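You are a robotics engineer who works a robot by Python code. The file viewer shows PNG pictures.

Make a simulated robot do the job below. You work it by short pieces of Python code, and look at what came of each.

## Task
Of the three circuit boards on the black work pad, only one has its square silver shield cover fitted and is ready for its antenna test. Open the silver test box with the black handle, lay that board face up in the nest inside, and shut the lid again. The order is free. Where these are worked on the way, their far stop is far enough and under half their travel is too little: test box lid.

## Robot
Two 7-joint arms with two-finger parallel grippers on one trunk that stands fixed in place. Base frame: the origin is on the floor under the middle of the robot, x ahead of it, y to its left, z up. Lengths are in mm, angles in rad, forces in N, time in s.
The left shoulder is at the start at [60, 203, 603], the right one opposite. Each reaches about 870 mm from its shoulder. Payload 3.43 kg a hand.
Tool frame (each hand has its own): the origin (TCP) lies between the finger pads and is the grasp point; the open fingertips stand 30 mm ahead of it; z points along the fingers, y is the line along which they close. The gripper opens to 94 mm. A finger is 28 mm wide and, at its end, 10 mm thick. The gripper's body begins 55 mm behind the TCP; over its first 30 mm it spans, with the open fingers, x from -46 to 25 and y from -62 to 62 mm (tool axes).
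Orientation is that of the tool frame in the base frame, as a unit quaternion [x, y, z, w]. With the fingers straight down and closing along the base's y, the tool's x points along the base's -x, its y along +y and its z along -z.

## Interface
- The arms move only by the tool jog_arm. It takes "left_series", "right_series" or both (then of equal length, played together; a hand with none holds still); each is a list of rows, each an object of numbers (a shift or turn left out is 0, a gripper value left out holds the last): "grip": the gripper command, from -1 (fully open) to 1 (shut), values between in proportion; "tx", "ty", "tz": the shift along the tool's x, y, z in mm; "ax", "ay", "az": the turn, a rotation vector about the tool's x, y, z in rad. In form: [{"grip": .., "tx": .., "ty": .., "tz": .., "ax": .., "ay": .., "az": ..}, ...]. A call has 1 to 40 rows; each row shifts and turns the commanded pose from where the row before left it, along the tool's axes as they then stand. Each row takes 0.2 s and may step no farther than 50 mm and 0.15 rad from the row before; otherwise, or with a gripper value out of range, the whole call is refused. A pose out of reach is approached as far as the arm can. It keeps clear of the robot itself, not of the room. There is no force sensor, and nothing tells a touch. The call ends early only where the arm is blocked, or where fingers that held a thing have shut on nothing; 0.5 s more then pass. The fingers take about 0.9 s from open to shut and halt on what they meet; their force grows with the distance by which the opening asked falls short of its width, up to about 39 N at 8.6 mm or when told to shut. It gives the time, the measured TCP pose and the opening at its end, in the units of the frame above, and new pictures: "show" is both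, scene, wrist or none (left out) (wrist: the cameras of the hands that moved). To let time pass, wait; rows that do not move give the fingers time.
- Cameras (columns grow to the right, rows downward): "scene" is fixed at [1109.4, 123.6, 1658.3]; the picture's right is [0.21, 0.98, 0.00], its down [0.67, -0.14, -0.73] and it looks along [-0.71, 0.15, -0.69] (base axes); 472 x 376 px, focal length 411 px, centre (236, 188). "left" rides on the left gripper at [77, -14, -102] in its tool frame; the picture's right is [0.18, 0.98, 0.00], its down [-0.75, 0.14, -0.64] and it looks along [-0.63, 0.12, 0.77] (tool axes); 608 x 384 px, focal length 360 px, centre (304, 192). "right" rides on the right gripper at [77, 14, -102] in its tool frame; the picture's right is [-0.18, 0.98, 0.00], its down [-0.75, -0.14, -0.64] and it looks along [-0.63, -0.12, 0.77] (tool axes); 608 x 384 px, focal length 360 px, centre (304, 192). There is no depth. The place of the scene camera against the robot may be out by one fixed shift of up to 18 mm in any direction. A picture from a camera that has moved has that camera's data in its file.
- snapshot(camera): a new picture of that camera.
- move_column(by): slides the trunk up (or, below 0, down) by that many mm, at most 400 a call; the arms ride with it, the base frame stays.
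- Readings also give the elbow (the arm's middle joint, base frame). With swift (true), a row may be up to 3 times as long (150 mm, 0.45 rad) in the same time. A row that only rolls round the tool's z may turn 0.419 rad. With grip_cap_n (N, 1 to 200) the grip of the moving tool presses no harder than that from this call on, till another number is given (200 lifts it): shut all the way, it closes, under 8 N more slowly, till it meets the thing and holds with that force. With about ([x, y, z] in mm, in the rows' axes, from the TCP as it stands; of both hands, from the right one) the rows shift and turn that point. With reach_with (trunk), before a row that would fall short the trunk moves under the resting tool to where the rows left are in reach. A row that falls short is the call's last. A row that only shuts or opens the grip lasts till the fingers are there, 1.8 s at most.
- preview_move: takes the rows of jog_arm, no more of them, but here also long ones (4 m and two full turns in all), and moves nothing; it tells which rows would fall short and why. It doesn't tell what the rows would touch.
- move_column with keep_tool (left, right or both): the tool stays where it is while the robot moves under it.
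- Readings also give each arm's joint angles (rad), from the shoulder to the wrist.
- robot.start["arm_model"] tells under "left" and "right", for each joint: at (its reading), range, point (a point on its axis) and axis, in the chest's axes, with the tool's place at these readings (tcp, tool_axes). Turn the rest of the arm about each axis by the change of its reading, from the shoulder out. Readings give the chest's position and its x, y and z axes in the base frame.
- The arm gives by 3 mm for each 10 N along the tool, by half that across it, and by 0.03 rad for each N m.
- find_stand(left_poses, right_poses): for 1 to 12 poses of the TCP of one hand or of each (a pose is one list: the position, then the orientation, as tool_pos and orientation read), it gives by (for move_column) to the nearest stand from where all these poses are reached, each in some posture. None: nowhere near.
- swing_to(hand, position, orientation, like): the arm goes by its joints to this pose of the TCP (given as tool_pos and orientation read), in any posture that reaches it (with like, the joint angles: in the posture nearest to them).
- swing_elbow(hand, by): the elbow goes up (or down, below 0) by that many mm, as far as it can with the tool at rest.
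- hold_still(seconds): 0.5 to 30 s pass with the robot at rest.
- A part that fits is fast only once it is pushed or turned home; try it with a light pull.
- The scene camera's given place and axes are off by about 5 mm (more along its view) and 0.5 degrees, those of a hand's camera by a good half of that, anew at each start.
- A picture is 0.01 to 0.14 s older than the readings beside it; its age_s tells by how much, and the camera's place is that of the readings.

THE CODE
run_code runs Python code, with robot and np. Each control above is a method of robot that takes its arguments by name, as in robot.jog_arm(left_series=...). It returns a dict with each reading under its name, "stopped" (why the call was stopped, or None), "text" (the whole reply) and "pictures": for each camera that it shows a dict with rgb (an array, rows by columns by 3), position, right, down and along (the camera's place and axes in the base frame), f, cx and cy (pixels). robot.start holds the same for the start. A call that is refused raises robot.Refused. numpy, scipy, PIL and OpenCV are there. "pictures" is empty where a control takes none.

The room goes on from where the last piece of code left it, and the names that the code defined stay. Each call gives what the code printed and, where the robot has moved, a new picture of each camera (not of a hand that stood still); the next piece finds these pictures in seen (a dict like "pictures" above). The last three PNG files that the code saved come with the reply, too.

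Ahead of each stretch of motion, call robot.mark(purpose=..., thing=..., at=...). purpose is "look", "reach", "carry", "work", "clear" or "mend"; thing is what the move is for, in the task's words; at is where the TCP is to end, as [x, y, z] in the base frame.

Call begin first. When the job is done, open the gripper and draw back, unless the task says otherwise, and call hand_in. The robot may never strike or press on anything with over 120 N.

Request:
begin()

```text
The code runs in /workdir/runs/start0.
time: 0.0
left_tool_pos: [425.2, 203.6, 885.8]
left_orientation: [0.0, 1.0, 0.0, 0.0]
left_grip_width: 94.1
left_joint angles: [-0.428, 0.216, 0.007, 1.042, -0.353, 2.011, 0.304]
left_elbow: [157.5, 272.8, 926.8]
right_tool_pos: [425.7, -203.6, 856.3]
right_orientation: [0.0, 1.0, 0.0, -0.001]
right_grip_width: 93.8
right_joint angles: [-0.382, 0.168, 0.035, 1.197, -0.344, 1.904, 0.325]
right_elbow: [147.0, -281.7, 927.8]
trunk travel left (down, up): [-158.0, 92.0]
chest position: [0.7, 0.4, 601.8]
chest axes: [[1.0, 0.0, -0.002], [0.0, 1.0, 0.0], [0.002, 0.0, 1.0]]
at 0 s; pictures: scene, right, left
```

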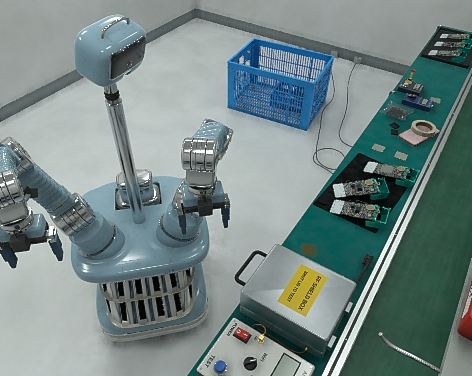

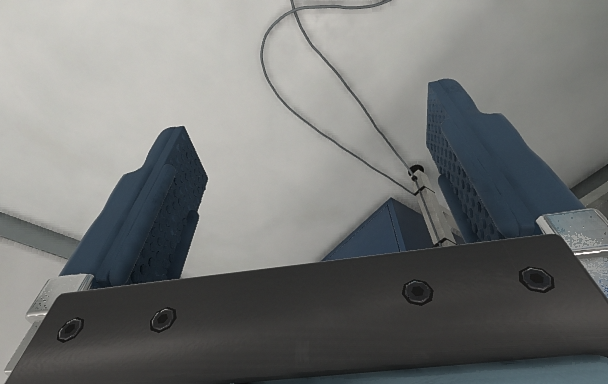

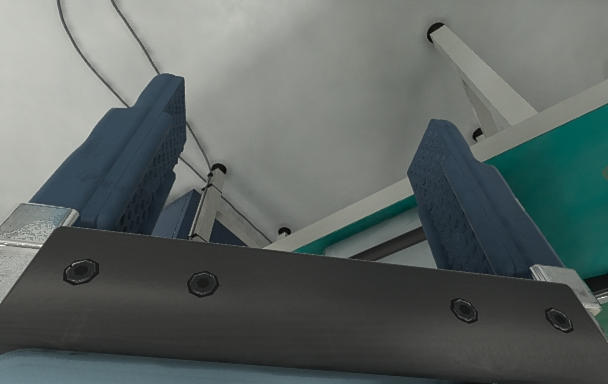

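```python
import numpy as np, cv2, json
from PIL import Image
s=robot.start
print(s.keys())
for k,v in s.items():
    if k not in('pictures','text'): print(k,v)
for k,p in s['pictures'].items():
    print(k,{a:b for a,b in p.items() if a!='rgb'})
im=s['pictures']['scene']['rgb']
def crop(im,x0,y0,x1,y1,sc,name):
    c=cv2.resize(im[y0:y1,x0:x1],None,fx=sc,fy=sc,interpolation=cv2.INTER_CUBIC)
    Image.fromarray(c).save(name)
crop(im,0,0,472,376,3,'a.png')
crop(im,200,220,400,376,6,'b.png')
crop(im,300,130,440,250,8,'c.png')
```

```text
dict_keys(['stopped', 'text', 'time', 'left_tool_pos', 'left_orientation', 'left_grip_width', 'left_joint angles', 'left_elbow', 'right_tool_pos', 'right_orientation', 'right_grip_width', 'right_joint angles', 'right_elbow', 'trunk travel left (down, up)', 'chest position', 'chest axes', 'pictures', 'arm_model'])
stopped None
time 0.0
left_tool_pos [425.2, 203.6, 885.8]
left_orientation [0.0, 1.0, 0.0, 0.0]
left_grip_width 94.1
left_joint angles [-0.428, 0.216, 0.007, 1.042, -0.353, 2.011, 0.304]
left_elbow [157.5, 272.8, 926.8]
right_tool_pos [425.7, -203.6, 856.3]
right_orientation [0.0, 1.0, 0.0, -0.001]
right_grip_width 93.8
right_joint angles [-0.382, 0.168, 0.035, 1.197, -0.344, 1.904, 0.325]
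right_elbow [147.0, -281.7, 927.8]
trunk travel left (down, up) [-158.0, 92.0]
chest position [0.7, 0.4, 601.8]
chest axes [[1.0, 0.0, -0.002], [0.0, 1.0, 0.0], [0.002, 0.0, 1.0]]
arm_model {'left': {'at': [-0.42813, 0.21642, 0.00698, 1.04144, -0.35291, 2.01027, 0.30369], 'range': [[-2.25147, 2.25147], [-1.46608, 2.05949], [-2.56563, 2.56563], [0.03491, 2.56563], [-2.86234, 2.86234], [-2.00713, 2.00713], [-3.00197, 3.00197]], 'point': [[59.1, 147.3, -150.9], [58.8, 202.8, 1.2], [78.7, 228.7, 98.8], [157.6, 272.2, 324.5], [234.8, 261.1, 398.9], [420.5, 202.8, 491.1], [420.7, 202.8, 421.1]], 'axis': [[-0.0018, 0.3429, 0.9394], [0.4158, 0.8546, -0.3111], [-0.1936, -0.2511, -0.9484], [0.422, 0.8514, -0.3115], [-0.8622, 0.2707, -0.4282], [0.2991, 0.9542, 0.0009], [-0.0031, 0.0, 1.0]], 'slides': [False, False, False, False, False, False, False], 'tcp': [421.2, 202.8, 286.1], 'tool_axes': [[-1.0, 0.0, -0.0031], [0.0, 1.0, 0.0], [0.0031, 0.0, -1.0]]}, 'right': {'at': [-0.38275, 0.16685, 0.03543, 1.19712, -0.3447, 1.90485, 0.32481], 'range': [[-2.25147, 2.25147], [-1.46608, 2.05949], [-2.56563, 2.56563], [0.03491, 2.56563], [-2.86234, 2.86234], [-2.00713, 2.00713], [-3.00197, 3.00197]], 'point': [[59.1, -147.3, -150.9], [58.8, -202.8, 1.2], [74.5, -231.6, 98.8], [143.9, -283.0, 325.9], [227.8, -267.8, 391.9], [420.5, -202.9, 463.1], [420.7, -202.8, 393.1]], 'axis': [[0.0018, 0.3429, -0.9394], [-0.3741, 0.8714, 0.3174], [0.1522, -0.2799, 0.9479], [-0.4062, 0.8566, 0.3181], [0.8944, 0.3014, 0.3306], [-0.3191, 0.9477, -0.0008], [0.0029, 0.0001, -1.0]], 'slides': [False, False, False, False, False, False, False], 'tcp': [421.1, -202.8, 258.1], 'tool_axes': [[-1.0, 0.0, -0.0029], [0.0, 1.0, 0.0001], [0.0029, 0.0001, -1.0]]}}
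scene {'position': array([1109.4,  123.6, 1658.3]), 'right': array([0.2081, 0.9781, 0.    ]), 'down': array([ 0.6732, -0.1432, -0.7255]), 'along': array([-0.7096,  0.151 , -0.6883]), 'f': 411.4, 'cx': 236.0, 'cy': 188.0, 'age_s': 0.075}
right {'position': array([ 347.6, -188. ,  957.9]), 'right': array([ 0.1835,  0.983 , -0.001 ]), 'down': array([ 0.7544, -0.1401,  0.6412]), 'along': array([ 0.6303, -0.1185, -0.7673]), 'f': 359.5, 'cx': 304.0, 'cy': 192.0, 'age_s': 0.05}
left {'position': array([347.3, 188.1, 986.7]), 'right': array([-0.184 ,  0.9829,  0.0017]), 'down': array([0.7537, 0.14  , 0.6422]), 'along': array([ 0.631 ,  0.1194, -0.7665]), 'f': 359.5, 'cx': 304.0, 'cy': 192.0, 'age_s': 0.027}
at 0 s; pictures: a.png, b.png, c.png
```

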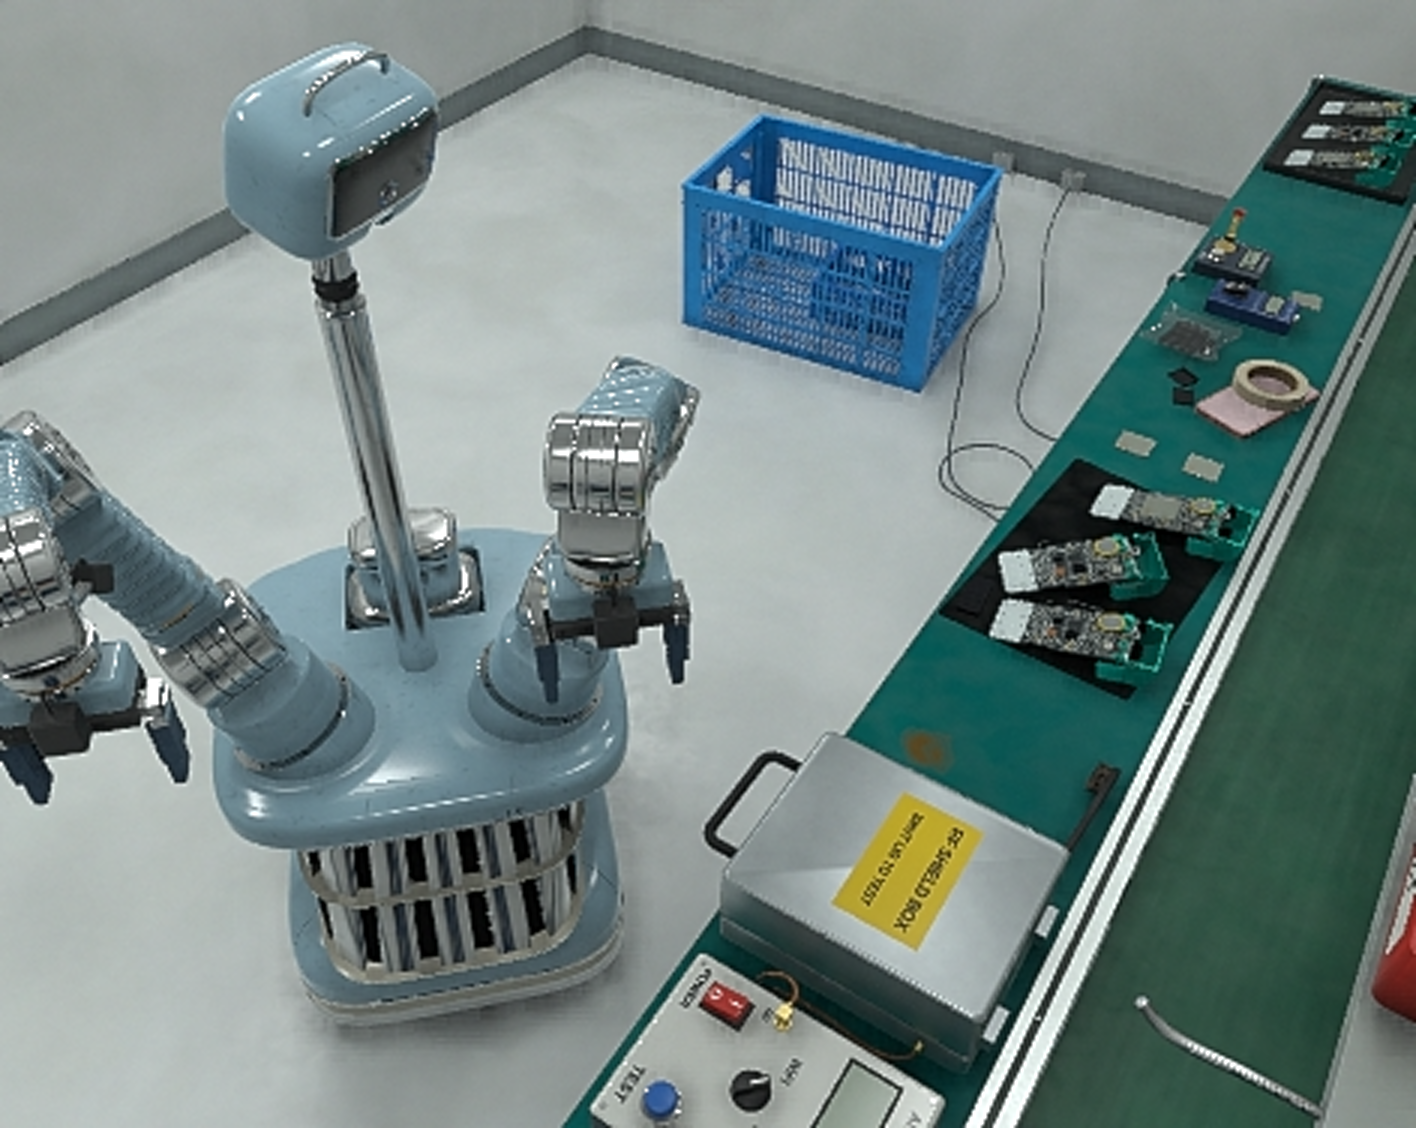

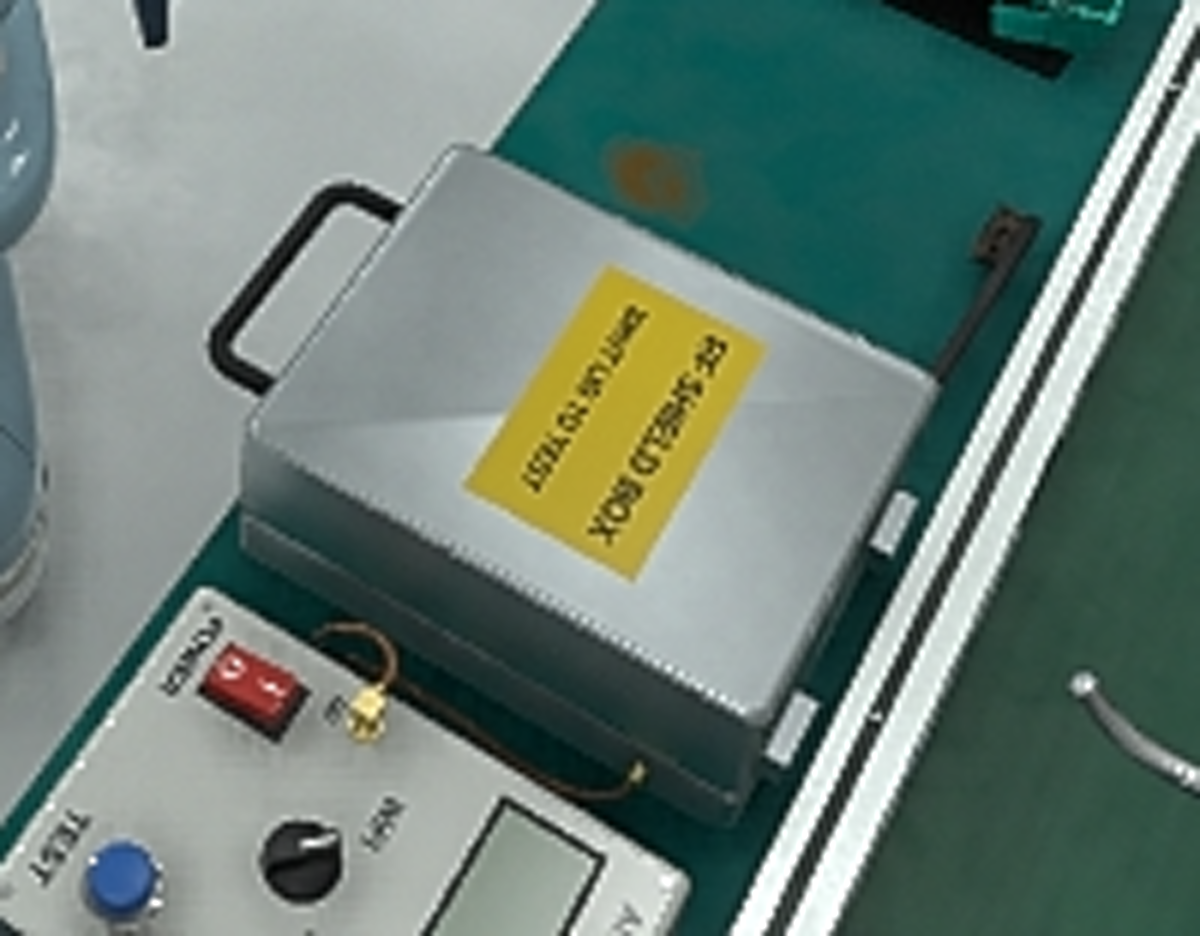

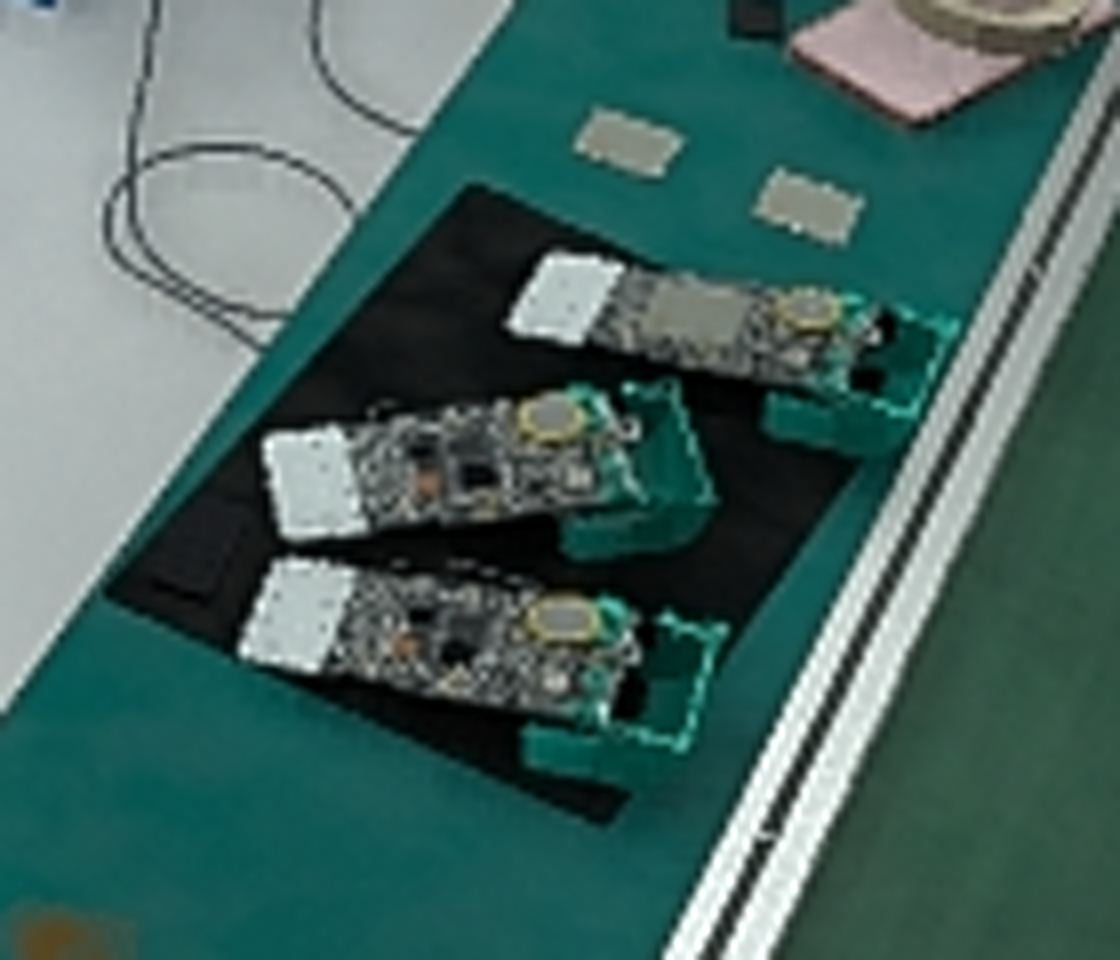

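```python
from scipy.spatial.transform import Rotation as R
P0=s['pictures']
def ray(p,u,v):
    d=np.array(p['along'])+np.array(p['right'])*(u-p['cx'])/p['f']+np.array(p['down'])*(v-p['cy'])/p['f']
    return np.array(p['position'],float),d/np.linalg.norm(d)
def atz(p,u,v,z):
    o,d=ray(p,u,v); return o+d*(z-o[2])/d[2]
def proj(p,X):
    q=np.array(X,float)-p['position']; a=q@p['along']
    return np.stack([p['cx']+p['f']*(q@p['right'])/a,p['cy']+p['f']*(q@p['down'])/a],-1)
def tri(*obs):
    A=np.zeros((3,3));b=np.zeros(3);rs=[]
    for p,u,v in obs:
        o,d=ray(p,u,v);M=np.eye(3)-np.outer(d,d);A+=M;b+=M@o;rs.append((o,M))
    X=np.linalg.solve(A,b)
    return X.round(1),[round(float(np.linalg.norm(M@(X-o))),1) for o,M in rs]
np.set_printoptions(suppress=True,precision=3)
crop(P0['left']['rgb'],0,0,608,384,2.5,'a.png')
crop(P0['left']['rgb'],400,60,608,384,4,'b.png')
for z in (650,700,750,800):
    print(z,[atz(P0['scene'],u,v,z).round() for u,v in [(188,375),(283,243),(364,130),(437,26),(309,249)]])
    print('  ',[atz(P0['left'],u,v,z).round() for u,v in [(296,250),(482,162),(607,102)]])
```

```text
650 [array([686.,  96., 650.]), array([344., 436., 650.]), array([-163.,  942.,  650.]), array([-1077.,  1840.,   650.]), array([384., 508., 650.])]
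   [array([732., 249., 650.]), array([543., 432., 650.]), array([452., 520., 650.])]
700 [array([707.,  97., 700.]), array([382., 421., 700.]), array([-100.,  901.,  700.]), array([-969., 1755.,  700.]), array([420., 489., 700.])]
   [array([675., 240., 700.]), array([514., 396., 700.]), array([436., 471., 700.])]
750 [array([728.,  98., 750.]), array([420., 405., 750.]), array([-37., 861., 750.]), array([-860., 1670.,  750.]), array([456., 470., 750.])]
   [array([617., 231., 750.]), array([485., 360., 750.]), array([421., 421., 750.])]
800 [array([749., 100., 800.]), array([458., 390., 800.]), array([ 26., 820., 800.]), array([-752., 1584.,  800.]), array([492., 451., 800.])]
   [array([560., 222., 800.]), array([456., 324., 800.]), array([405., 372., 800.])]
at 0 s; pictures: a.png, b.png
```

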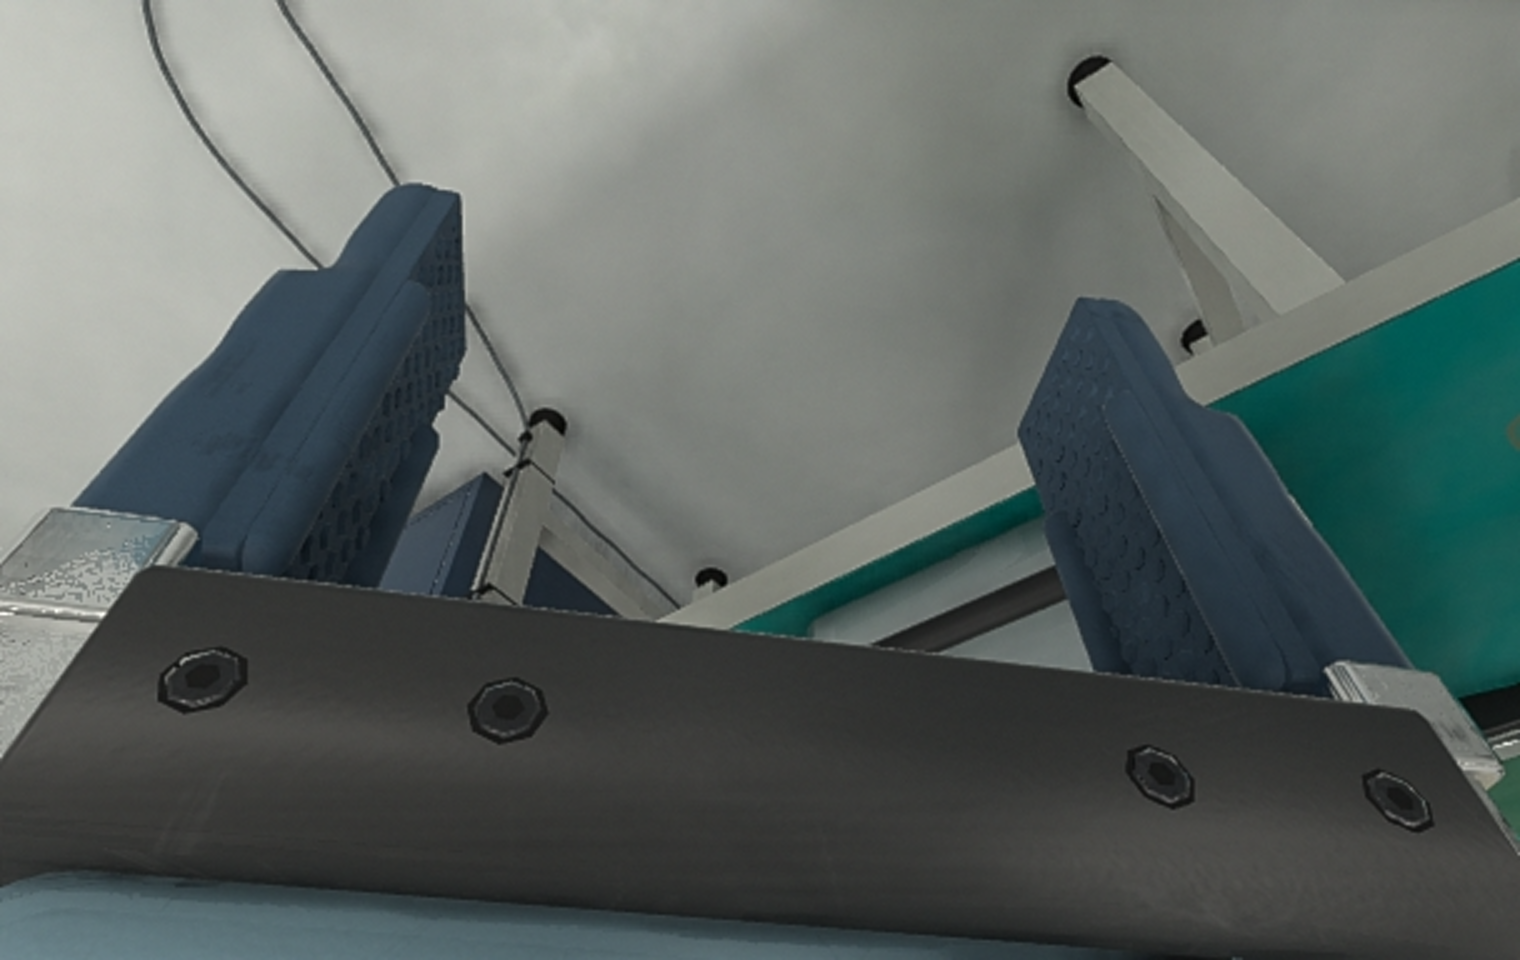

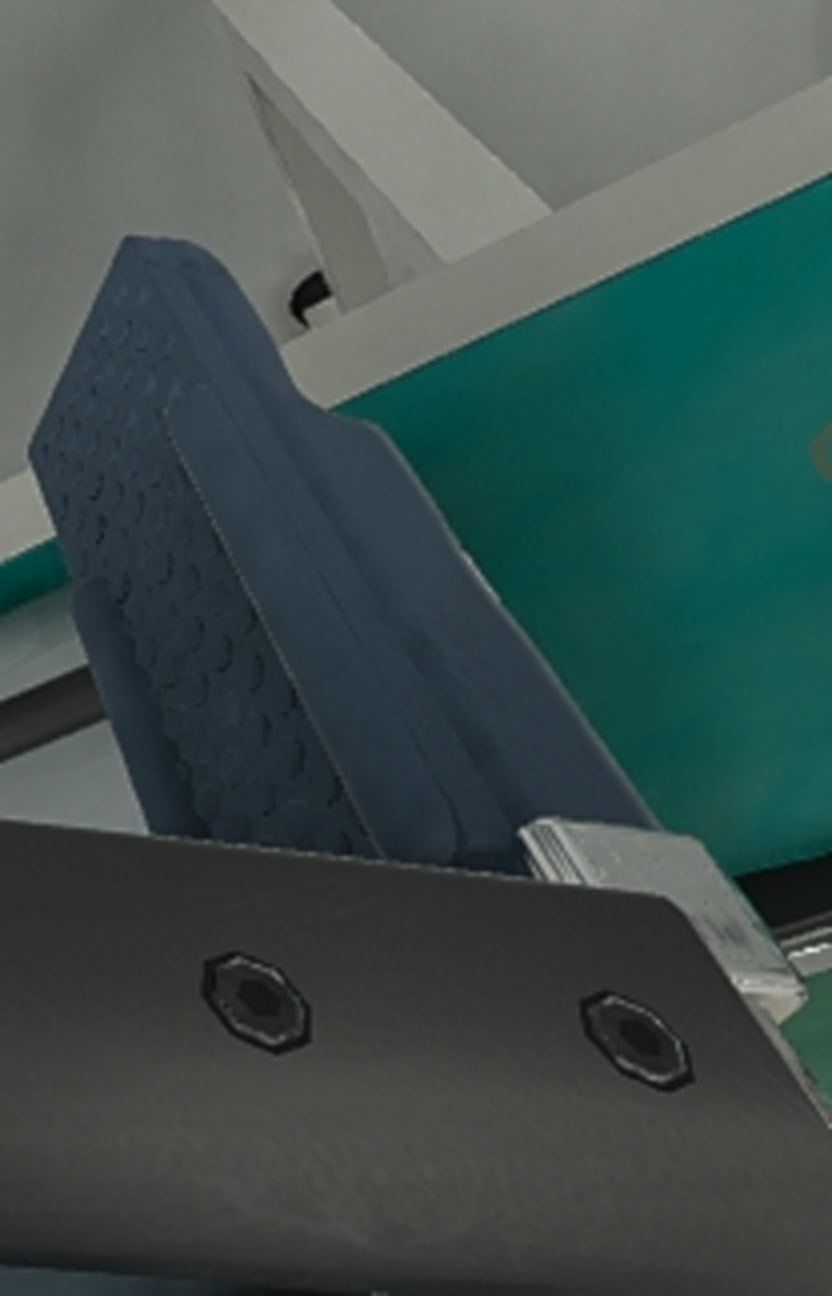

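```python
S=P0['scene'];L0=P0['left']
N=np.array([1,1,0])/2**.5;T=np.array([-1,1,0])/2**.5;Z=np.array([0,0,1.])
def b(X): X=np.array(X);return np.array([X@N,X@T,X[2]]).round(1)
def w(n,t,z): return n*N+t*T+z*Z
def cb(x,y): return (200+(x+.5)/6-.5,220+(y+.5)/6-.5)
def cc(x,y): return (300+(x+.5)/8-.5,130+(y+.5)/8-.5)
print('bottom',b(atz(S,*cb(243,550),760)),b(atz(S,*cb(732,828),760)))
print('left cam bottom',b(atz(L0,324,252,760)),b(atz(L0,416,208,760)))
for z in (820,830,840,850,860):
    print(z,[b(atz(S,*cb(*p),z)) for p in [(252,425),(460,143),(940,380),(762,724)]])
for z in (790,800,810,820,830,840):
    print('handle',z,[b(atz(S,*cb(*p),z)) for p in [(218,350),(338,190),(270,385),(398,213)]],[b(atz(L0,u,v,z)) for u,v in [(365,257),(424,234)]])
for z in (780,790,800,810,820):
    print('hinge',z,[b(atz(S,*cb(*p),z)) for p in [(895,522),(790,728),(245,512),(735,797)]])
for z in (765,780,790):
    print('board',z,[b(atz(S,*cc(*p),z)) for p in [(505,328),(548,252),(960,322),(912,415),(700,315)]])
print('pad',[b(atz(S,*cc(*p),762)) for p in [(105,595),(470,183),(605,826)]])
ims=[robot.snapshot(camera='scene') for i in range(6)]
print(ims[0].keys())
```

```text
bottom [ 599.7 -259.7  760. ] [ 811.8 -256.9  760. ]
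left cam bottom [ 608.1 -246.1  760. ] [ 604.5 -150.7  760. ]
820 [array([ 591.8, -241.5,  820. ]), array([592. , -74.2, 820. ]), array([809.8, -75.5, 820. ]), array([ 809.1, -246. ,  820. ])]
830 [array([ 595.1, -246.9,  830. ]), array([595.3, -81.6, 830. ]), array([810.5, -82.9, 830. ]), array([ 809.9, -251.4,  830. ])]
840 [array([ 598.5, -252.4,  840. ]), array([598.6, -89. , 840. ]), array([811.3, -90.3, 840. ]), array([ 810.6, -256.8,  840. ])]
850 [array([ 601.8, -257.8,  850. ]), array([602. , -96.5, 850. ]), array([812. , -97.7, 850. ]), array([ 811.4, -262.2,  850. ])]
860 [array([ 605.1, -263.2,  860. ]), array([ 605.3, -103.9,  860. ]), array([ 812.8, -105.1,  860. ]), array([ 812.1, -267.6,  860. ])]
handle 790 [array([ 550.7, -202.6,  790. ]), array([ 549.7, -104.2,  790. ]), array([ 577.8, -205.2,  790. ]), array([ 578.1, -100.7,  790. ])] [array([ 602.7, -203.4,  790. ]), array([ 604.4, -151.6,  790. ])]
handle 800 [array([ 554.4, -208.3,  800. ]), array([ 553.4, -111. ,  800. ]), array([ 581.2, -210.9,  800. ]), array([ 581.5, -107.6,  800. ])] [array([ 591.3, -198.8,  800. ]), array([ 592.9, -149.6,  800. ])]
handle 810 [array([ 558.1, -214. ,  810. ]), array([ 557.1, -117.8,  810. ]), array([ 584.6, -216.5,  810. ]), array([ 584.9, -114.4,  810. ])] [array([ 579.9, -194.2,  810. ]), array([ 581.4, -147.6,  810. ])]
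handle 820 [array([ 561.8, -219.7,  820. ]), array([ 560.8, -124.7,  820. ]), array([ 588. , -222.2,  820. ]), array([ 588.3, -121.3,  820. ])] [array([ 568.5, -189.6,  820. ]), array([ 569.9, -145.6,  820. ])]
handle 830 [array([ 565.5, -225.4,  830. ]), array([ 564.5, -131.5,  830. ]), array([ 591.4, -227.9,  830. ]), array([ 591.6, -128.2,  830. ])] [array([ 557.1, -184.9,  830. ]), array([ 558.4, -143.7,  830. ])]
handle 840 [array([ 569.2, -231.1,  840. ]), array([ 568.2, -138.3,  840. ]), array([ 594.8, -233.5,  840. ]), array([ 595., -135.,  840.])] [array([ 545.7, -180.3,  840. ]), array([ 547. , -141.7,  840. ])]
hinge 780 [array([ 816. , -118.3,  780. ]), array([ 815.5, -220.3,  780. ]), array([ 597.4, -254.9,  780. ]), array([ 809.3, -255.6,  780. ])]
hinge 790 [array([ 816.6, -124.9,  790. ]), array([ 816.1, -225.7,  790. ]), array([ 600.6, -259.9,  790. ]), array([ 810. , -260.6,  790. ])]
hinge 800 [array([ 817.3, -131.5,  800. ]), array([ 816.8, -231.1,  800. ]), array([ 603.7, -265. ,  800. ]), array([ 810.7, -265.6,  800. ])]
hinge 810 [array([ 817.9, -138.1,  810. ]), array([ 817.4, -236.6,  810. ]), array([ 606.8, -270. ,  810. ]), array([ 811.4, -270.6,  810. ])]
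hinge 820 [array([ 818.5, -144.7,  820. ]), array([ 818.1, -242. ,  820. ]), array([ 609.9, -275. ,  820. ]), array([ 812.1, -275.7,  820. ])]
board 765 [array([664.6, 390.7, 765. ]), array([662.4, 447.6, 765. ]), array([821.1, 496.8, 765. ]), array([820.4, 428.6, 765. ]), array([729.5, 442.6, 765. ])]
board 780 [array([668.1, 372.4, 780. ]), array([665.9, 428.4, 780. ]), array([821.9, 476.7, 780. ]), array([821.3, 409.7, 780. ]), array([731.8, 423.4, 780. ])]
board 790 [array([670.4, 360.2, 790. ]), array([668.2, 415.6, 790. ]), array([822.5, 463.3, 790. ]), array([821.9, 397.1, 790. ]), array([733.4, 410.7, 790. ])]
pad [array([591.5, 163.3, 762. ]), array([616.8, 478.2, 762. ]), array([789.6, 155.5, 762. ])]
dict_keys(['stopped', 'text', 'taken', 'pictures'])
at 0 s; pictures: none, as the robot has not moved
```

```python
def Rlid(pitch,yaw=0):
    # tool x along +T, z pitched down from +N; yaw about tool y toward -T
    p=np.radians(pitch);z=np.cos(p)*N-np.sin(p)*Z;x=T;y=np.cross(z,x)
    return R.from_matrix(np.stack([x,y,z],1))*R.from_rotvec([0,-np.radians(yaw),0])
def Rboard(head,tilt):
    # board long axis heading (deg from N toward T); tool leaning forward by tilt
    h=np.radians(head);a=np.cos(h)*N+np.sin(h)*T;t=np.radians(tilt)
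    z=np.sin(t)*a-np.cos(t)*Z;x=-np.cos(t)*a-np.sin(t)*Z;y=np.cross(z,x)
    return R.from_matrix(np.stack([x,y,z],1))
HG=np.array([816,785.]);HB=np.array([563,825.]);TH=-175
def bar(a,t=None):
    a=np.radians(a);d=HB-HG
    return w(HG[0]+d[0]*np.cos(a)+d[1]*np.sin(a),TH if t is None else t,HG[1]-d[0]*np.sin(a)+d[1]*np.cos(a))
def pose(p,r): return [float(v) for v in list(p)+list(r.as_quat())]
for a in (0,70,80,90,95,100,105):
  out=[]
  for pit,yaw in ((45,0),(30,0),(15,0),(0,0),(15,15),(5,15),(0,20),(-10,20)):
    r=Rlid(pit,yaw);p=bar(a,-160)-12*r.apply([0,0,1])
    f=robot.find_stand(left_poses=[pose(p,r)])
    out.append(((pit,yaw),f.get('by')))
  print(a,out)
print(f)
for tilt in (0,10,20,30):
    print(tilt,robot.find_stand(left_poses=[pose(w(735,420,790),Rboard(15,tilt))])['text'],robot.find_stand(left_poses=[pose(w(700,-172,800),Rboard(0,tilt))])['text'])
```

```text
0 [((45, 0), 0.0), ((30, 0), 0.0), ((15, 0), 0.0), ((0, 0), 0.0), ((15, 15), 0.0), ((5, 15), 0.0), ((0, 20), 0.0), ((-10, 20), 0.0)]
70 [((45, 0), None), ((30, 0), None), ((15, 0), None), ((0, 0), 0.0), ((15, 15), None), ((5, 15), 0.0), ((0, 20), 0.0), ((-10, 20), 0.0)]
80 [((45, 0), None), ((30, 0), None), ((15, 0), None), ((0, 0), None), ((15, 15), None), ((5, 15), None), ((0, 20), None), ((-10, 20), 0.0)]
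90 [((45, 0), None), ((30, 0), None), ((15, 0), None), ((0, 0), None), ((15, 15), None), ((5, 15), None), ((0, 20), None), ((-10, 20), None)]
95 [((45, 0), None), ((30, 0), None), ((15, 0), None), ((0, 0), None), ((15, 15), None), ((5, 15), None), ((0, 20), None), ((-10, 20), None)]
100 [((45, 0), None), ((30, 0), None), ((15, 0), None), ((0, 0), None), ((15, 15), None), ((5, 15), None), ((0, 20), None), ((-10, 20), None)]
105 [((45, 0), None), ((30, 0), None), ((15, 0), None), ((0, 0), None), ((15, 15), None), ((5, 15), None), ((0, 20), None), ((-10, 20), None)]
{'stopped': None, 'text': 'by: None', 'by': None, 'pictures': {}}
0 by: None by: None
10 by: None by: None
20 by: None by: None
30 by: None by: 0.0
at 0 s; pictures: scene
```

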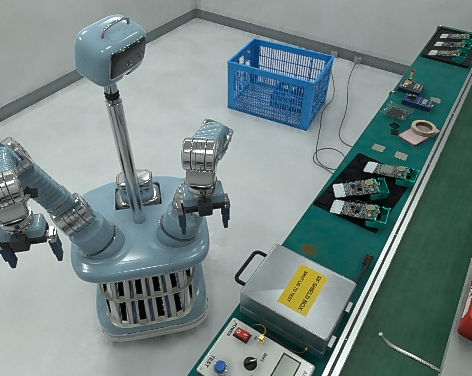

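```python
from scipy.optimize import least_squares
M=robot.start['arm_model']['left']
AT=np.array(M['at']);RG=np.array(M['range']);PT=np.array(M['point']);AX=np.array(M['axis']);AX/=np.linalg.norm(AX,axis=1)[:,None]
def fk(q,cz=601.8,allp=False):
    Rm=np.eye(3);t=np.zeros(3);pts=[]
    for i in range(7):
        pts.append(Rm@PT[i]+t)
        Ri=R.from_rotvec(AX[i]*(q[i]-AT[i])).as_matrix()
        t=Rm@(PT[i]-Ri@PT[i])+t;Rm=Rm@Ri
    C=np.array(robot.start['chest axes']).T;c=np.array([0.7,0.4,cz])
    p=C@(Rm@M['tcp']+t)+c;Rt=C@Rm@np.array(M['tool_axes']).T
    if allp: return p,R.from_matrix(Rt),[C@x+c for x in pts]
    return p,R.from_matrix(Rt)
def ik(p,r,q0,cz=601.8,wq=1.0):
    q0=np.clip(q0,RG[:,0]+1e-3,RG[:,1]-1e-3)
    def f(q):
        a,bb=fk(q,cz);return np.r_[a-p,300*(bb*r.inv()).as_rotvec(),wq*(q-q0)]
    s=least_squares(f,q0,bounds=(RG[:,0],RG[:,1]))
    return s.x,np.linalg.norm(s.fun[:3]),np.linalg.norm(s.fun[3:6])/300
print(fk(AT,allp=True))
for q4 in (0.035,0.1,0.2,0.3,0.4,0.5,0.7):
    q=AT.copy();q[3]=q4;_,_,pts=fk(q,allp=True);print(q4,np.linalg.norm(pts[5]-pts[1]))
def row(p0,r0,p1,r1,grip=None):
    d=r0.inv().apply(p1-p0);a=(r0.inv()*r1).as_rotvec()
    o=dict(tx=float(d[0]),ty=float(d[1]),tz=float(d[2]),ax=float(a[0]),ay=float(a[1]),az=float(a[2]))
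    if grip is not None:o['grip']=float(grip)
    return o
p0=np.array(robot.start['left_tool_pos']);r0=R.from_quat(robot.start['left_orientation'])
for p,r in [(w(735,420,790),Rboard(15,30)),(w(735,420,790),Rboard(15,45)),(w(700,-172,800),Rboard(0,10)),(w(700,-172,800),Rboard(0,20)),(bar(90,-160),Rlid(0,20)),(bar(100,-160),Rlid(-20,20))]:
    W=p-205*r.apply([0,0,1])
    print(np.linalg.norm(W-[60,203,603]),np.linalg.norm(W-[60,203,695]))
    print(robot.preview_move(left_series=[row(p0,r0,p,r)])['text'])
```

```text
(array([422.472, 203.2  , 887.058]), Rotation.from_matrix(array([[-1.   ,  0.   ,  0.001],
                            [ 0.   ,  1.   ,  0.   ],
                            [-0.001,  0.   , -1.   ]])), [array([ 59.498, 147.7  , 450.782]), array([ 59.502, 203.2  , 602.882]), array([ 79.598, 229.1  , 700.443]), array([158.949, 272.6  , 925.985]), array([ 236.298,  261.5  , 1000.23 ]), array([ 422.182,  203.2  , 1092.059]), array([ 422.242,  203.2  , 1022.059])])
0.035 661.1410904058981
0.1 662.789928653861
0.2 663.9614830029285
0.3 663.4760689436208
0.4 661.3349052877535
0.5 657.5433690312603
0.7 645.0513914659373
648.7514177221894 601.8869692606758
every row is in reach
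597.2052946294166 551.396496313725
every row is in reach
680.1473252682857 630.6103675218025
left hand would fall short: row 1 (row 1: joint 6 at its end (1 is at the shoulder); short by 32.0 mm and 0.105 rad; the last pose is in reach with the trunk moved by 50.0 mm; with reach_with the robot looks for a place from which the rows are in reach)
650.7469497047097 600.2019550900675
every row is in reach
673.5070759314709 618.0904313526946
left hand would fall short: row 1 (row 1: the arm is stretched; short by 20.0 mm and 0.087 rad; the last pose is in reach with the trunk moved by 50.0 mm; with reach_with the robot looks for a place from which the rows are in reach)
669.5227637604524 625.1343740201198
left hand would fall short: row 1 (row 1: the arm is stretched; short by 8.0 mm and 0.035 rad; the last pose is in reach with the trunk moved by 50.0 mm; with reach_with the robot looks for a place from which the rows are in reach)
at 0 s; pictures: scene
```

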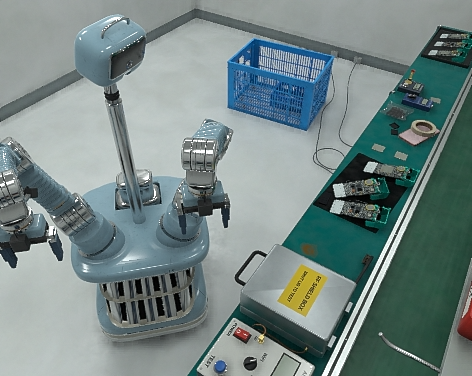

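```python
def intool(p,u,v,p0,r0,xpl):
    o,d=ray(p,u,v);o=r0.inv().apply(o-p0);d=r0.inv().apply(d);return (o+d*(xpl-o[0])/d[0]).round(1)
for uv in [(432,119),(452,122),(478,162),(494,166),(516,199),(565,266),(443,161),(495,273)]:
    print(uv,intool(L0,*uv,p0,r0,14),intool(L0,*uv,p0,r0,10))
for uv in [(184,77),(159,74),(133,106),(110,109),(80,147),(31,202)]:
    print(uv,intool(L0,*uv,p0,r0,14),intool(L0,*uv,p0,r0,10))
q=AT.copy();cz=690
from scipy.spatial.transform import Slerp
r1=Rlid(35);p1=bar(0,-160)-85*r1.apply([0,0,1]);sl=Slerp([0,1],R.concatenate([r0,r1]))
for s_ in np.linspace(0,1,8):
    q,e,er=ik(p0+(p1-p0)*s_,sl(s_),q,cz)
print(q,e,er)
for a in range(0,111,10):
    r=Rlid(35-27*a/100,20*max(0,(a-40)/60));p=bar(a,-160)-16*r.apply([0,0,1])
    q,e,er=ik(p,r,q,cz);print(a,q,round(e,1),round(er,3))
```

```text
(432, 119) [14.  52.8 38. ] [10.  57.1 46.7]
(452, 122) [14.  62.2 38.5] [10.  67.1 47.2]
(478, 162) [14.  62.3  8.4] [10.  67.2 15.2]
(494, 166) [14.  68.3  7.4] [10.  73.6 14.2]
(516, 199) [ 14.   68.  -11.3] [10.  73.2 -5.7]
(565, 266) [ 14.   68.9 -38.9] [ 10.   74.2 -35. ]
(443, 161) [14.  47.4  5.1] [10.  51.4 11.8]
(495, 273) [ 14.   45.7 -44.5] [ 10.   49.5 -40.9]
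(184, 77) [ 14.  -51.4  36.8] [ 10.  -53.6  45.4]
(159, 74) [ 14.  -60.6  35.6] [ 10.  -63.4  44.1]
(133, 106) [ 14.  -60.8   8.4] [ 10.  -63.6  15.3]
(110, 109) [ 14.  -66.4   4.3] [ 10.  -69.6  10.9]
(80, 147) [ 14.  -65.6 -17.7] [ 10.  -68.7 -12.5]
(31, 202) [ 14.  -65.8 -40.4] [ 10.  -68.9 -36.6]
[-0.506 -0.012  0.069  1.987 -1.28   1.358  0.097] 0.0006162879647381904 2.868700458008128e-06
0 [-0.409  0.043 -0.02   2.002 -1.367  1.178  0.124] 0.0 0.0
10 [-0.419  0.032 -0.011  1.904 -1.37   1.221  0.032] 0.0 0.0
20 [-0.417  0.04  -0.014  1.789 -1.384  1.237 -0.064] 0.0 0.0
30 [-0.404  0.065 -0.025  1.662 -1.4    1.225 -0.158] 0.0 0.0
40 [-0.378  0.107 -0.044  1.524 -1.413  1.188 -0.25 ] 0.0 0.0
50 [-0.327  0.133 -0.067  1.408 -1.392  1.061 -0.349] 0.0 0.0
60 [-0.256  0.178 -0.086  1.283 -1.341  0.917 -0.454] 0.0 0.0
70 [-0.16   0.243 -0.089  1.148 -1.255  0.77  -0.574] 0.0 0.0
80 [-0.036  0.328 -0.055  0.998 -1.135  0.636 -0.722] 0.0 0.0
90 [ 0.112  0.437  0.039  0.824 -0.996  0.535 -0.913] 0.0 0.0
100 [ 0.253  0.589  0.203  0.593 -0.857  0.488 -1.171] 0.0 0.0
110 [ 0.313  0.819  0.413  0.222 -0.702  0.519 -1.559] 5.1 0.007
at 0 s; pictures: none, as the robot has not moved
```

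```python
st={}
def upd(res,quiet=False):
    global last
    last=res
    st['p']=np.array(res['left_tool_pos']);st['r']=R.from_quat(res['left_orientation']);st['q']=np.array(res['left_joint angles']);st['cz']=res['chest position'][2]
    if not quiet: print('stopped',res['stopped'],'t',res['time'],'p',st['p'],'bench',b(st['p']),'w',res['left_grip_width'],'q',st['q'],'cz',st['cz'],'elbow',b(res['left_elbow']))
    return res
def rows_along(poses,grips=None,vmax=40,wmax=0.13,ramp=2):
    # poses: dense list of (p,r); resampled with a trapezoid speed profile
    ps=np.array([p for p,r in poses]);rs=R.concatenate([r for p,r in poses])
    c=np.maximum(np.linalg.norm(np.diff(ps,axis=0),axis=1)/vmax,(rs[:-1].inv()*rs[1:]).magnitude()/wmax)+1e-9
    s=np.r_[0,np.cumsum(c)];n=int(np.ceil(s[-1]))
    while True:
        v=np.array([min(1,(i+1)/(ramp+1),(n-i)/(ramp+1)) for i in range(n)])
        if v.sum()>=s[-1]:break
        n+=1
    u=np.clip(np.r_[0,np.cumsum(v)]/v.sum()*s[-1],0,s[-1])
    pp=np.stack([np.interp(u,s,ps[:,k]) for k in range(3)],1);rr=Slerp(s,rs)(u)
    g=None if grips is None else np.interp(u,s,np.broadcast_to(grips,len(s)))
    return [row(pp[i],rr[i],pp[i+1],rr[i+1],None if g is None else g[i+1]) for i in range(n)]
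def G(width): return float(np.clip(1-2*width/94,-1,1))
def L(x): return [round(float(v),1) for v in x]
r1=Rlid(35);p1=bar(0,-165)-80*r1.apply([0,0,1])
robot.mark(purpose='reach',thing='black handle of the test box lid',at=L(p1))
upd(robot.move_column(by=88,keep_tool='left'))
print(last['text'])
rows=rows_along([(st['p'],st['r']),(p1,r1)],G(50))
pv=robot.preview_move(left_series=rows)['text'];print(len(rows),pv)
if 'every row' in pv:
    upd(robot.jog_arm(left_series=rows));print(st['p']-p1,(st['r']*r1.inv()).as_rotvec())
```

```text
stopped None t 2.0 p [425.  203.6 885.3] bench [ 444.5 -156.6  885.3] w 94.1 q [-0.391  0.101 -0.033  1.463 -0.326  1.696  0.337] cz 689.3 elbow [ 295.7  118.1 1015.7]
time: 2.0
left_tool_pos: [425.0, 203.6, 885.3]
left_orientation: [0.0, 1.0, 0.0, -0.001]
left_grip_width: 94.1
left_joint angles: [-0.391, 0.101, -0.033, 1.463, -0.326, 1.696, 0.337]
left_elbow: [125.6, 292.6, 1015.7]
right_tool_pos: [424.9, -202.7, 944.1]
right_orientation: [0.0, 1.0, 0.0, -0.001]
right_grip_width: 93.8
right_joint angles: [-0.379, 0.166, 0.037, 1.199, -0.344, 1.904, 0.325]
right_elbow: [148.3, -285.8, 1015.7]
trunk travel left (down, up): [-246.0, 4.0]
chest position: [1.4, 0.2, 689.3]
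chest axes: [[1.0, 0.0, -0.0019], [0.0, 1.0, 0.0], [0.0019, 0.0, 1.0]]
12 every row is in reach
stopped None t 5.5 p [468.7 234.5 872.1] bench [ 497.2 -165.6  872.1] w 50.1 q [-0.51  -0.003  0.063  1.979 -1.285  1.351  0.098] cz 689.3 elbow [ 276.7  151.7 1018.2]
[ 0.265 -0.59   1.214] [-0.    -0.004 -0.003]
at 6 s; pictures: scene, right, left
```

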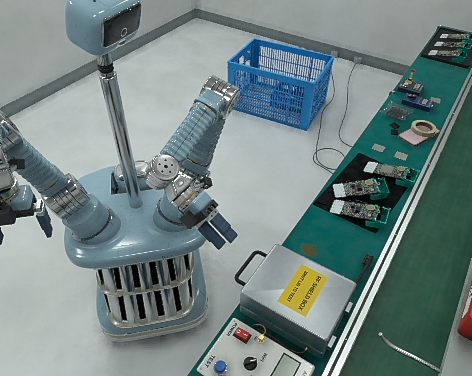

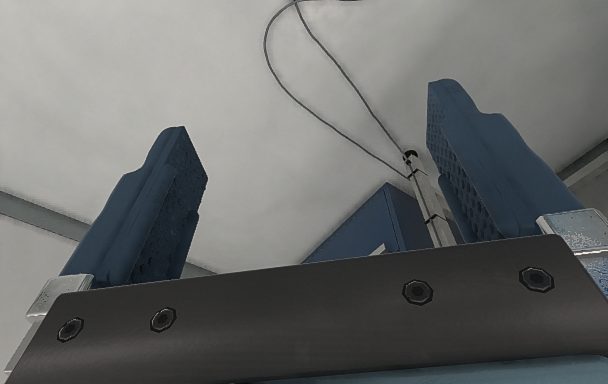

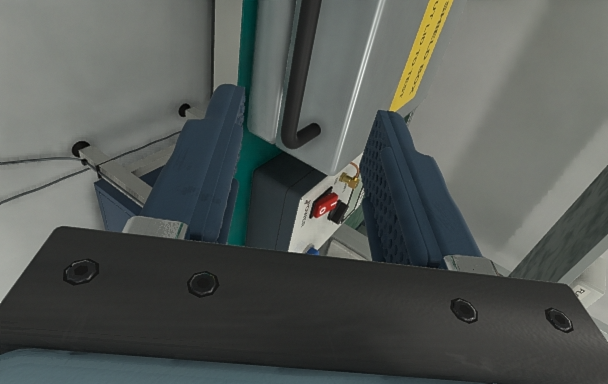

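```python
L1=seen['left'];S1=seen['scene']
crop(L1['rgb'],220,0,460,260,5,'a.png')
avg=np.mean([i['pictures']['scene']['rgb'].astype(float) for i in ims],0).astype(np.uint8)
crop(avg,220,235,300,350,10,'b.png')
crop(S1['rgb'],160,180,260,270,10,'c.png')
for tp in ([14,25,30],[-14,25,30],[14,-25,30],[-14,-25,30]):
    print(tp,(proj(S1,st['p']+st['r'].apply(tp))-[160,180]+.5)*10,proj(L1,st['p']+st['r'].apply(tp)))
```

```text
[14, 25, 30] [828.038 607.202] [371.689 116.648]
[-14, 25, 30] [765.235 683.285] [353.205 171.023]
[14, -25, 30] [731.019 662.655] [248.631  95.657]
[-14, -25, 30] [669.021 736.73 ] [243.236 154.392]
at 6 s; pictures: a.png, b.png, c.png
```

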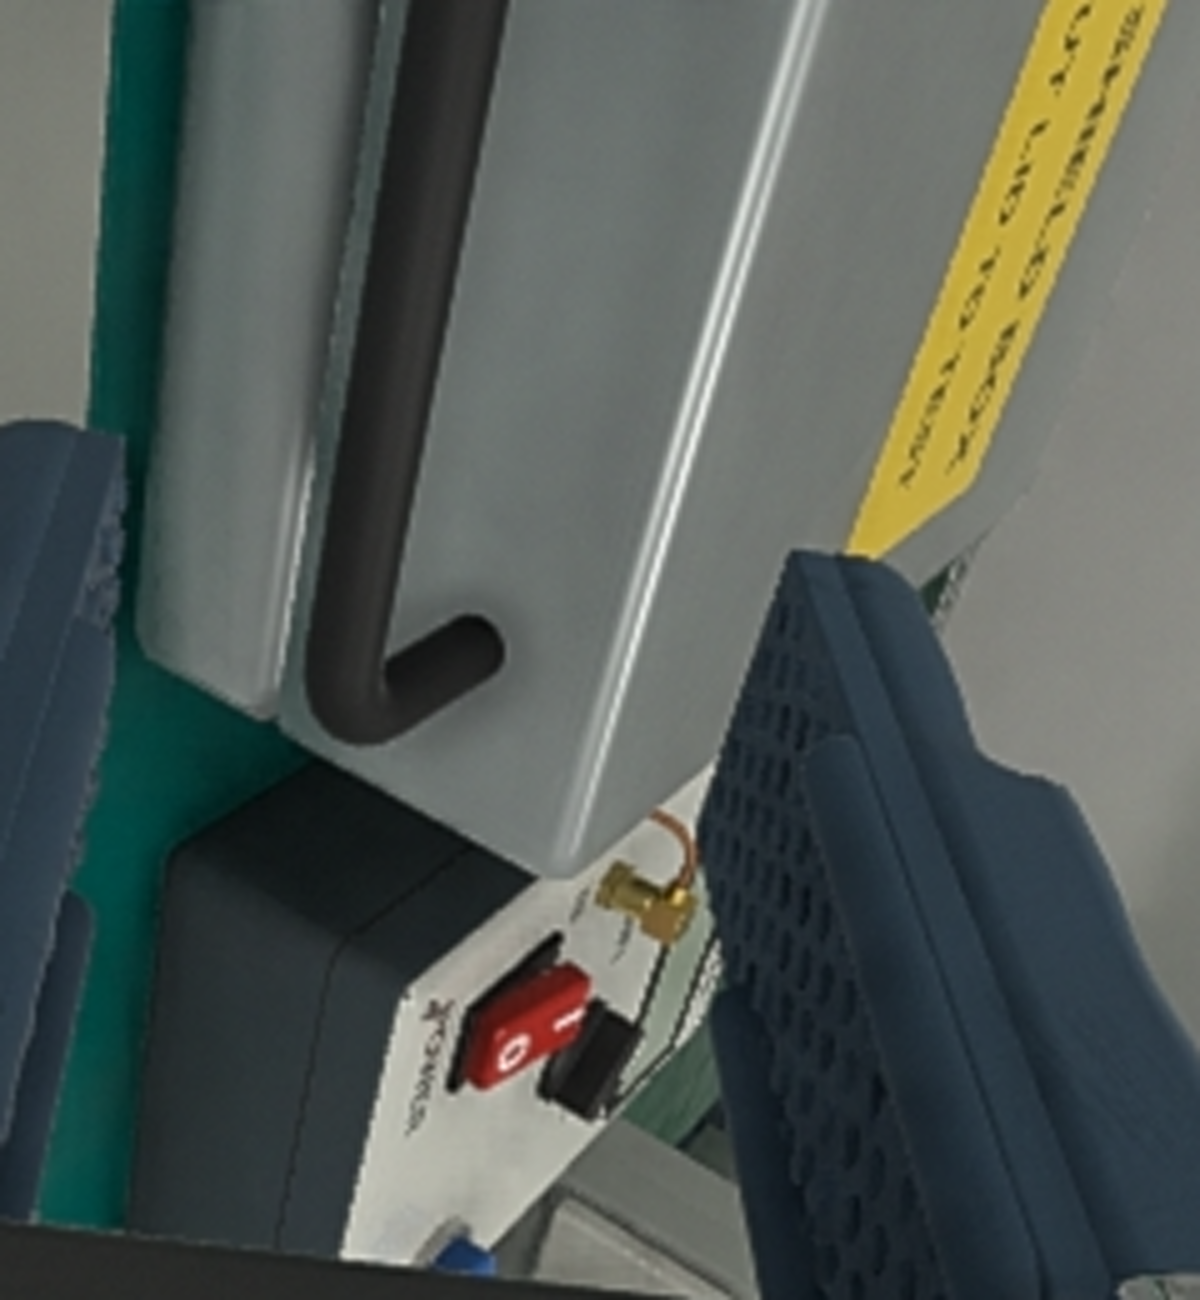

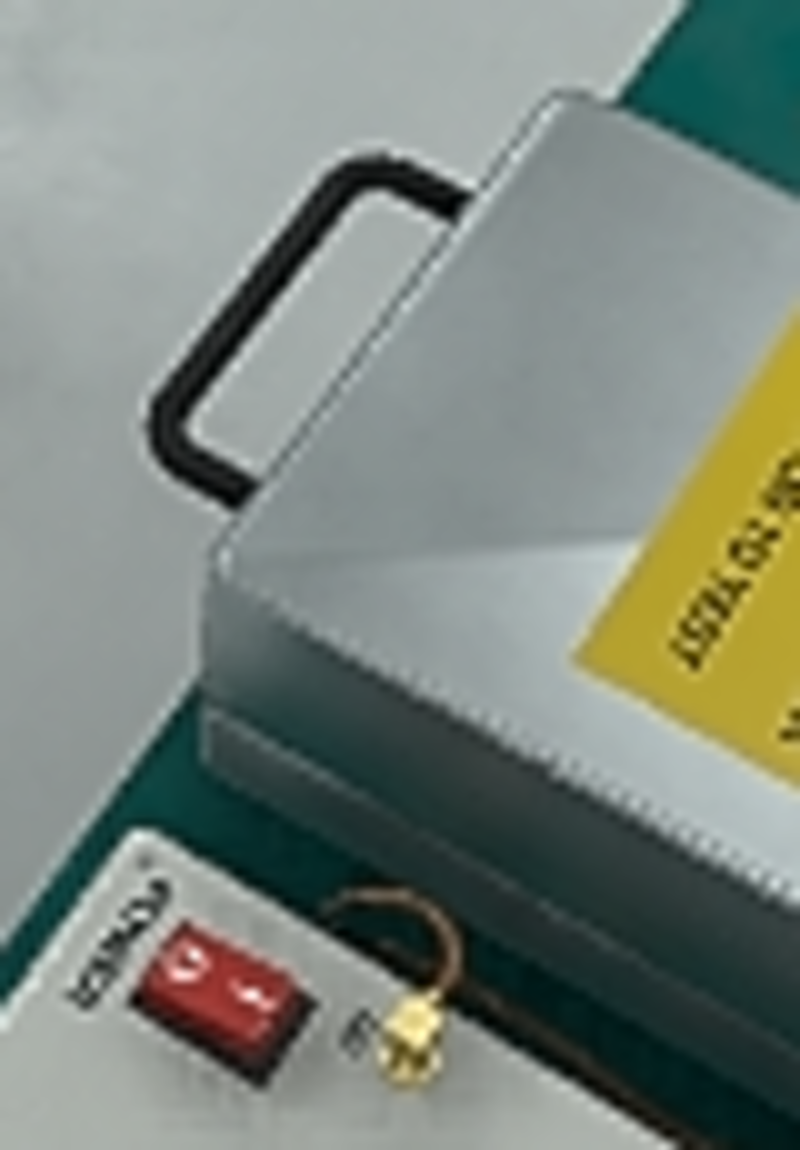

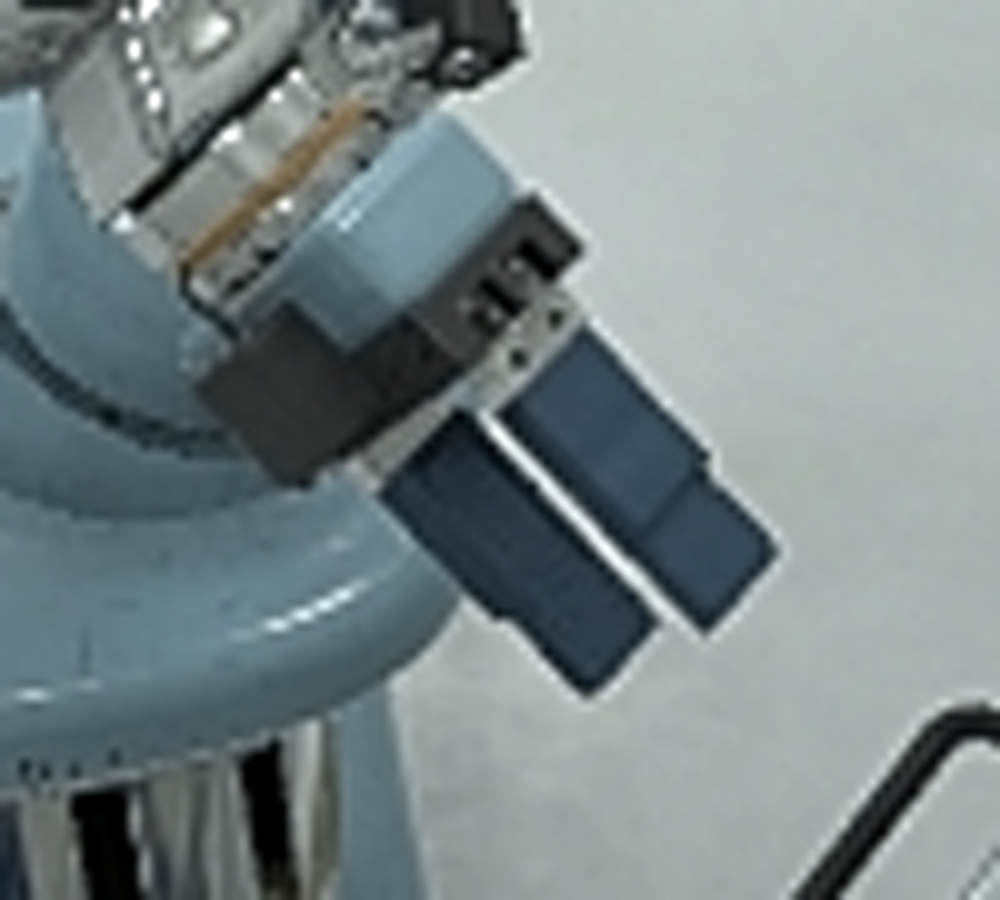

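```python
def grid(im,x0,y0,x1,y1,sc,name=None,step=10,pts=None,gam=1):
    c=cv2.resize(im[y0:y1,x0:x1],None,fx=sc,fy=sc,interpolation=cv2.INTER_CUBIC)
    c=(255*(c/255.)**gam).astype(np.uint8).copy()
    for x in range(-(-x0//step)*step,x1,step):
        X=int((x-x0+.5)*sc);cv2.line(c,(X,0),(X,10),(255,0,0),1);cv2.putText(c,str(x),(X-12,22),0,.4,(255,0,0),1)
    for y in range(-(-y0//step)*step,y1,step):
        Y=int((y-y0+.5)*sc);cv2.line(c,(0,Y),(10,Y),(255,0,0),1);cv2.putText(c,str(y),(12,Y+4),0,.4,(255,0,0),1)
    if pts is not None:
        for u,v in pts: cv2.circle(c,(int((u-x0+.5)*sc),int((v-y0+.5)*sc)),3,(255,0,255),-1)
    if name: Image.fromarray(c).save(name)
    return c
grid(avg,170,190,240,240,14,'a.png')
c1=grid(avg,0,210,75,275,10);c2=grid(S1['rgb'],0,185,75,250,10)
Image.fromarray(np.hstack([c1,c2])).save('b.png')
grid(avg,220,255,365,376,9,'c.png')
```

```text
at 6 s; pictures: a.png, b.png, c.png
```

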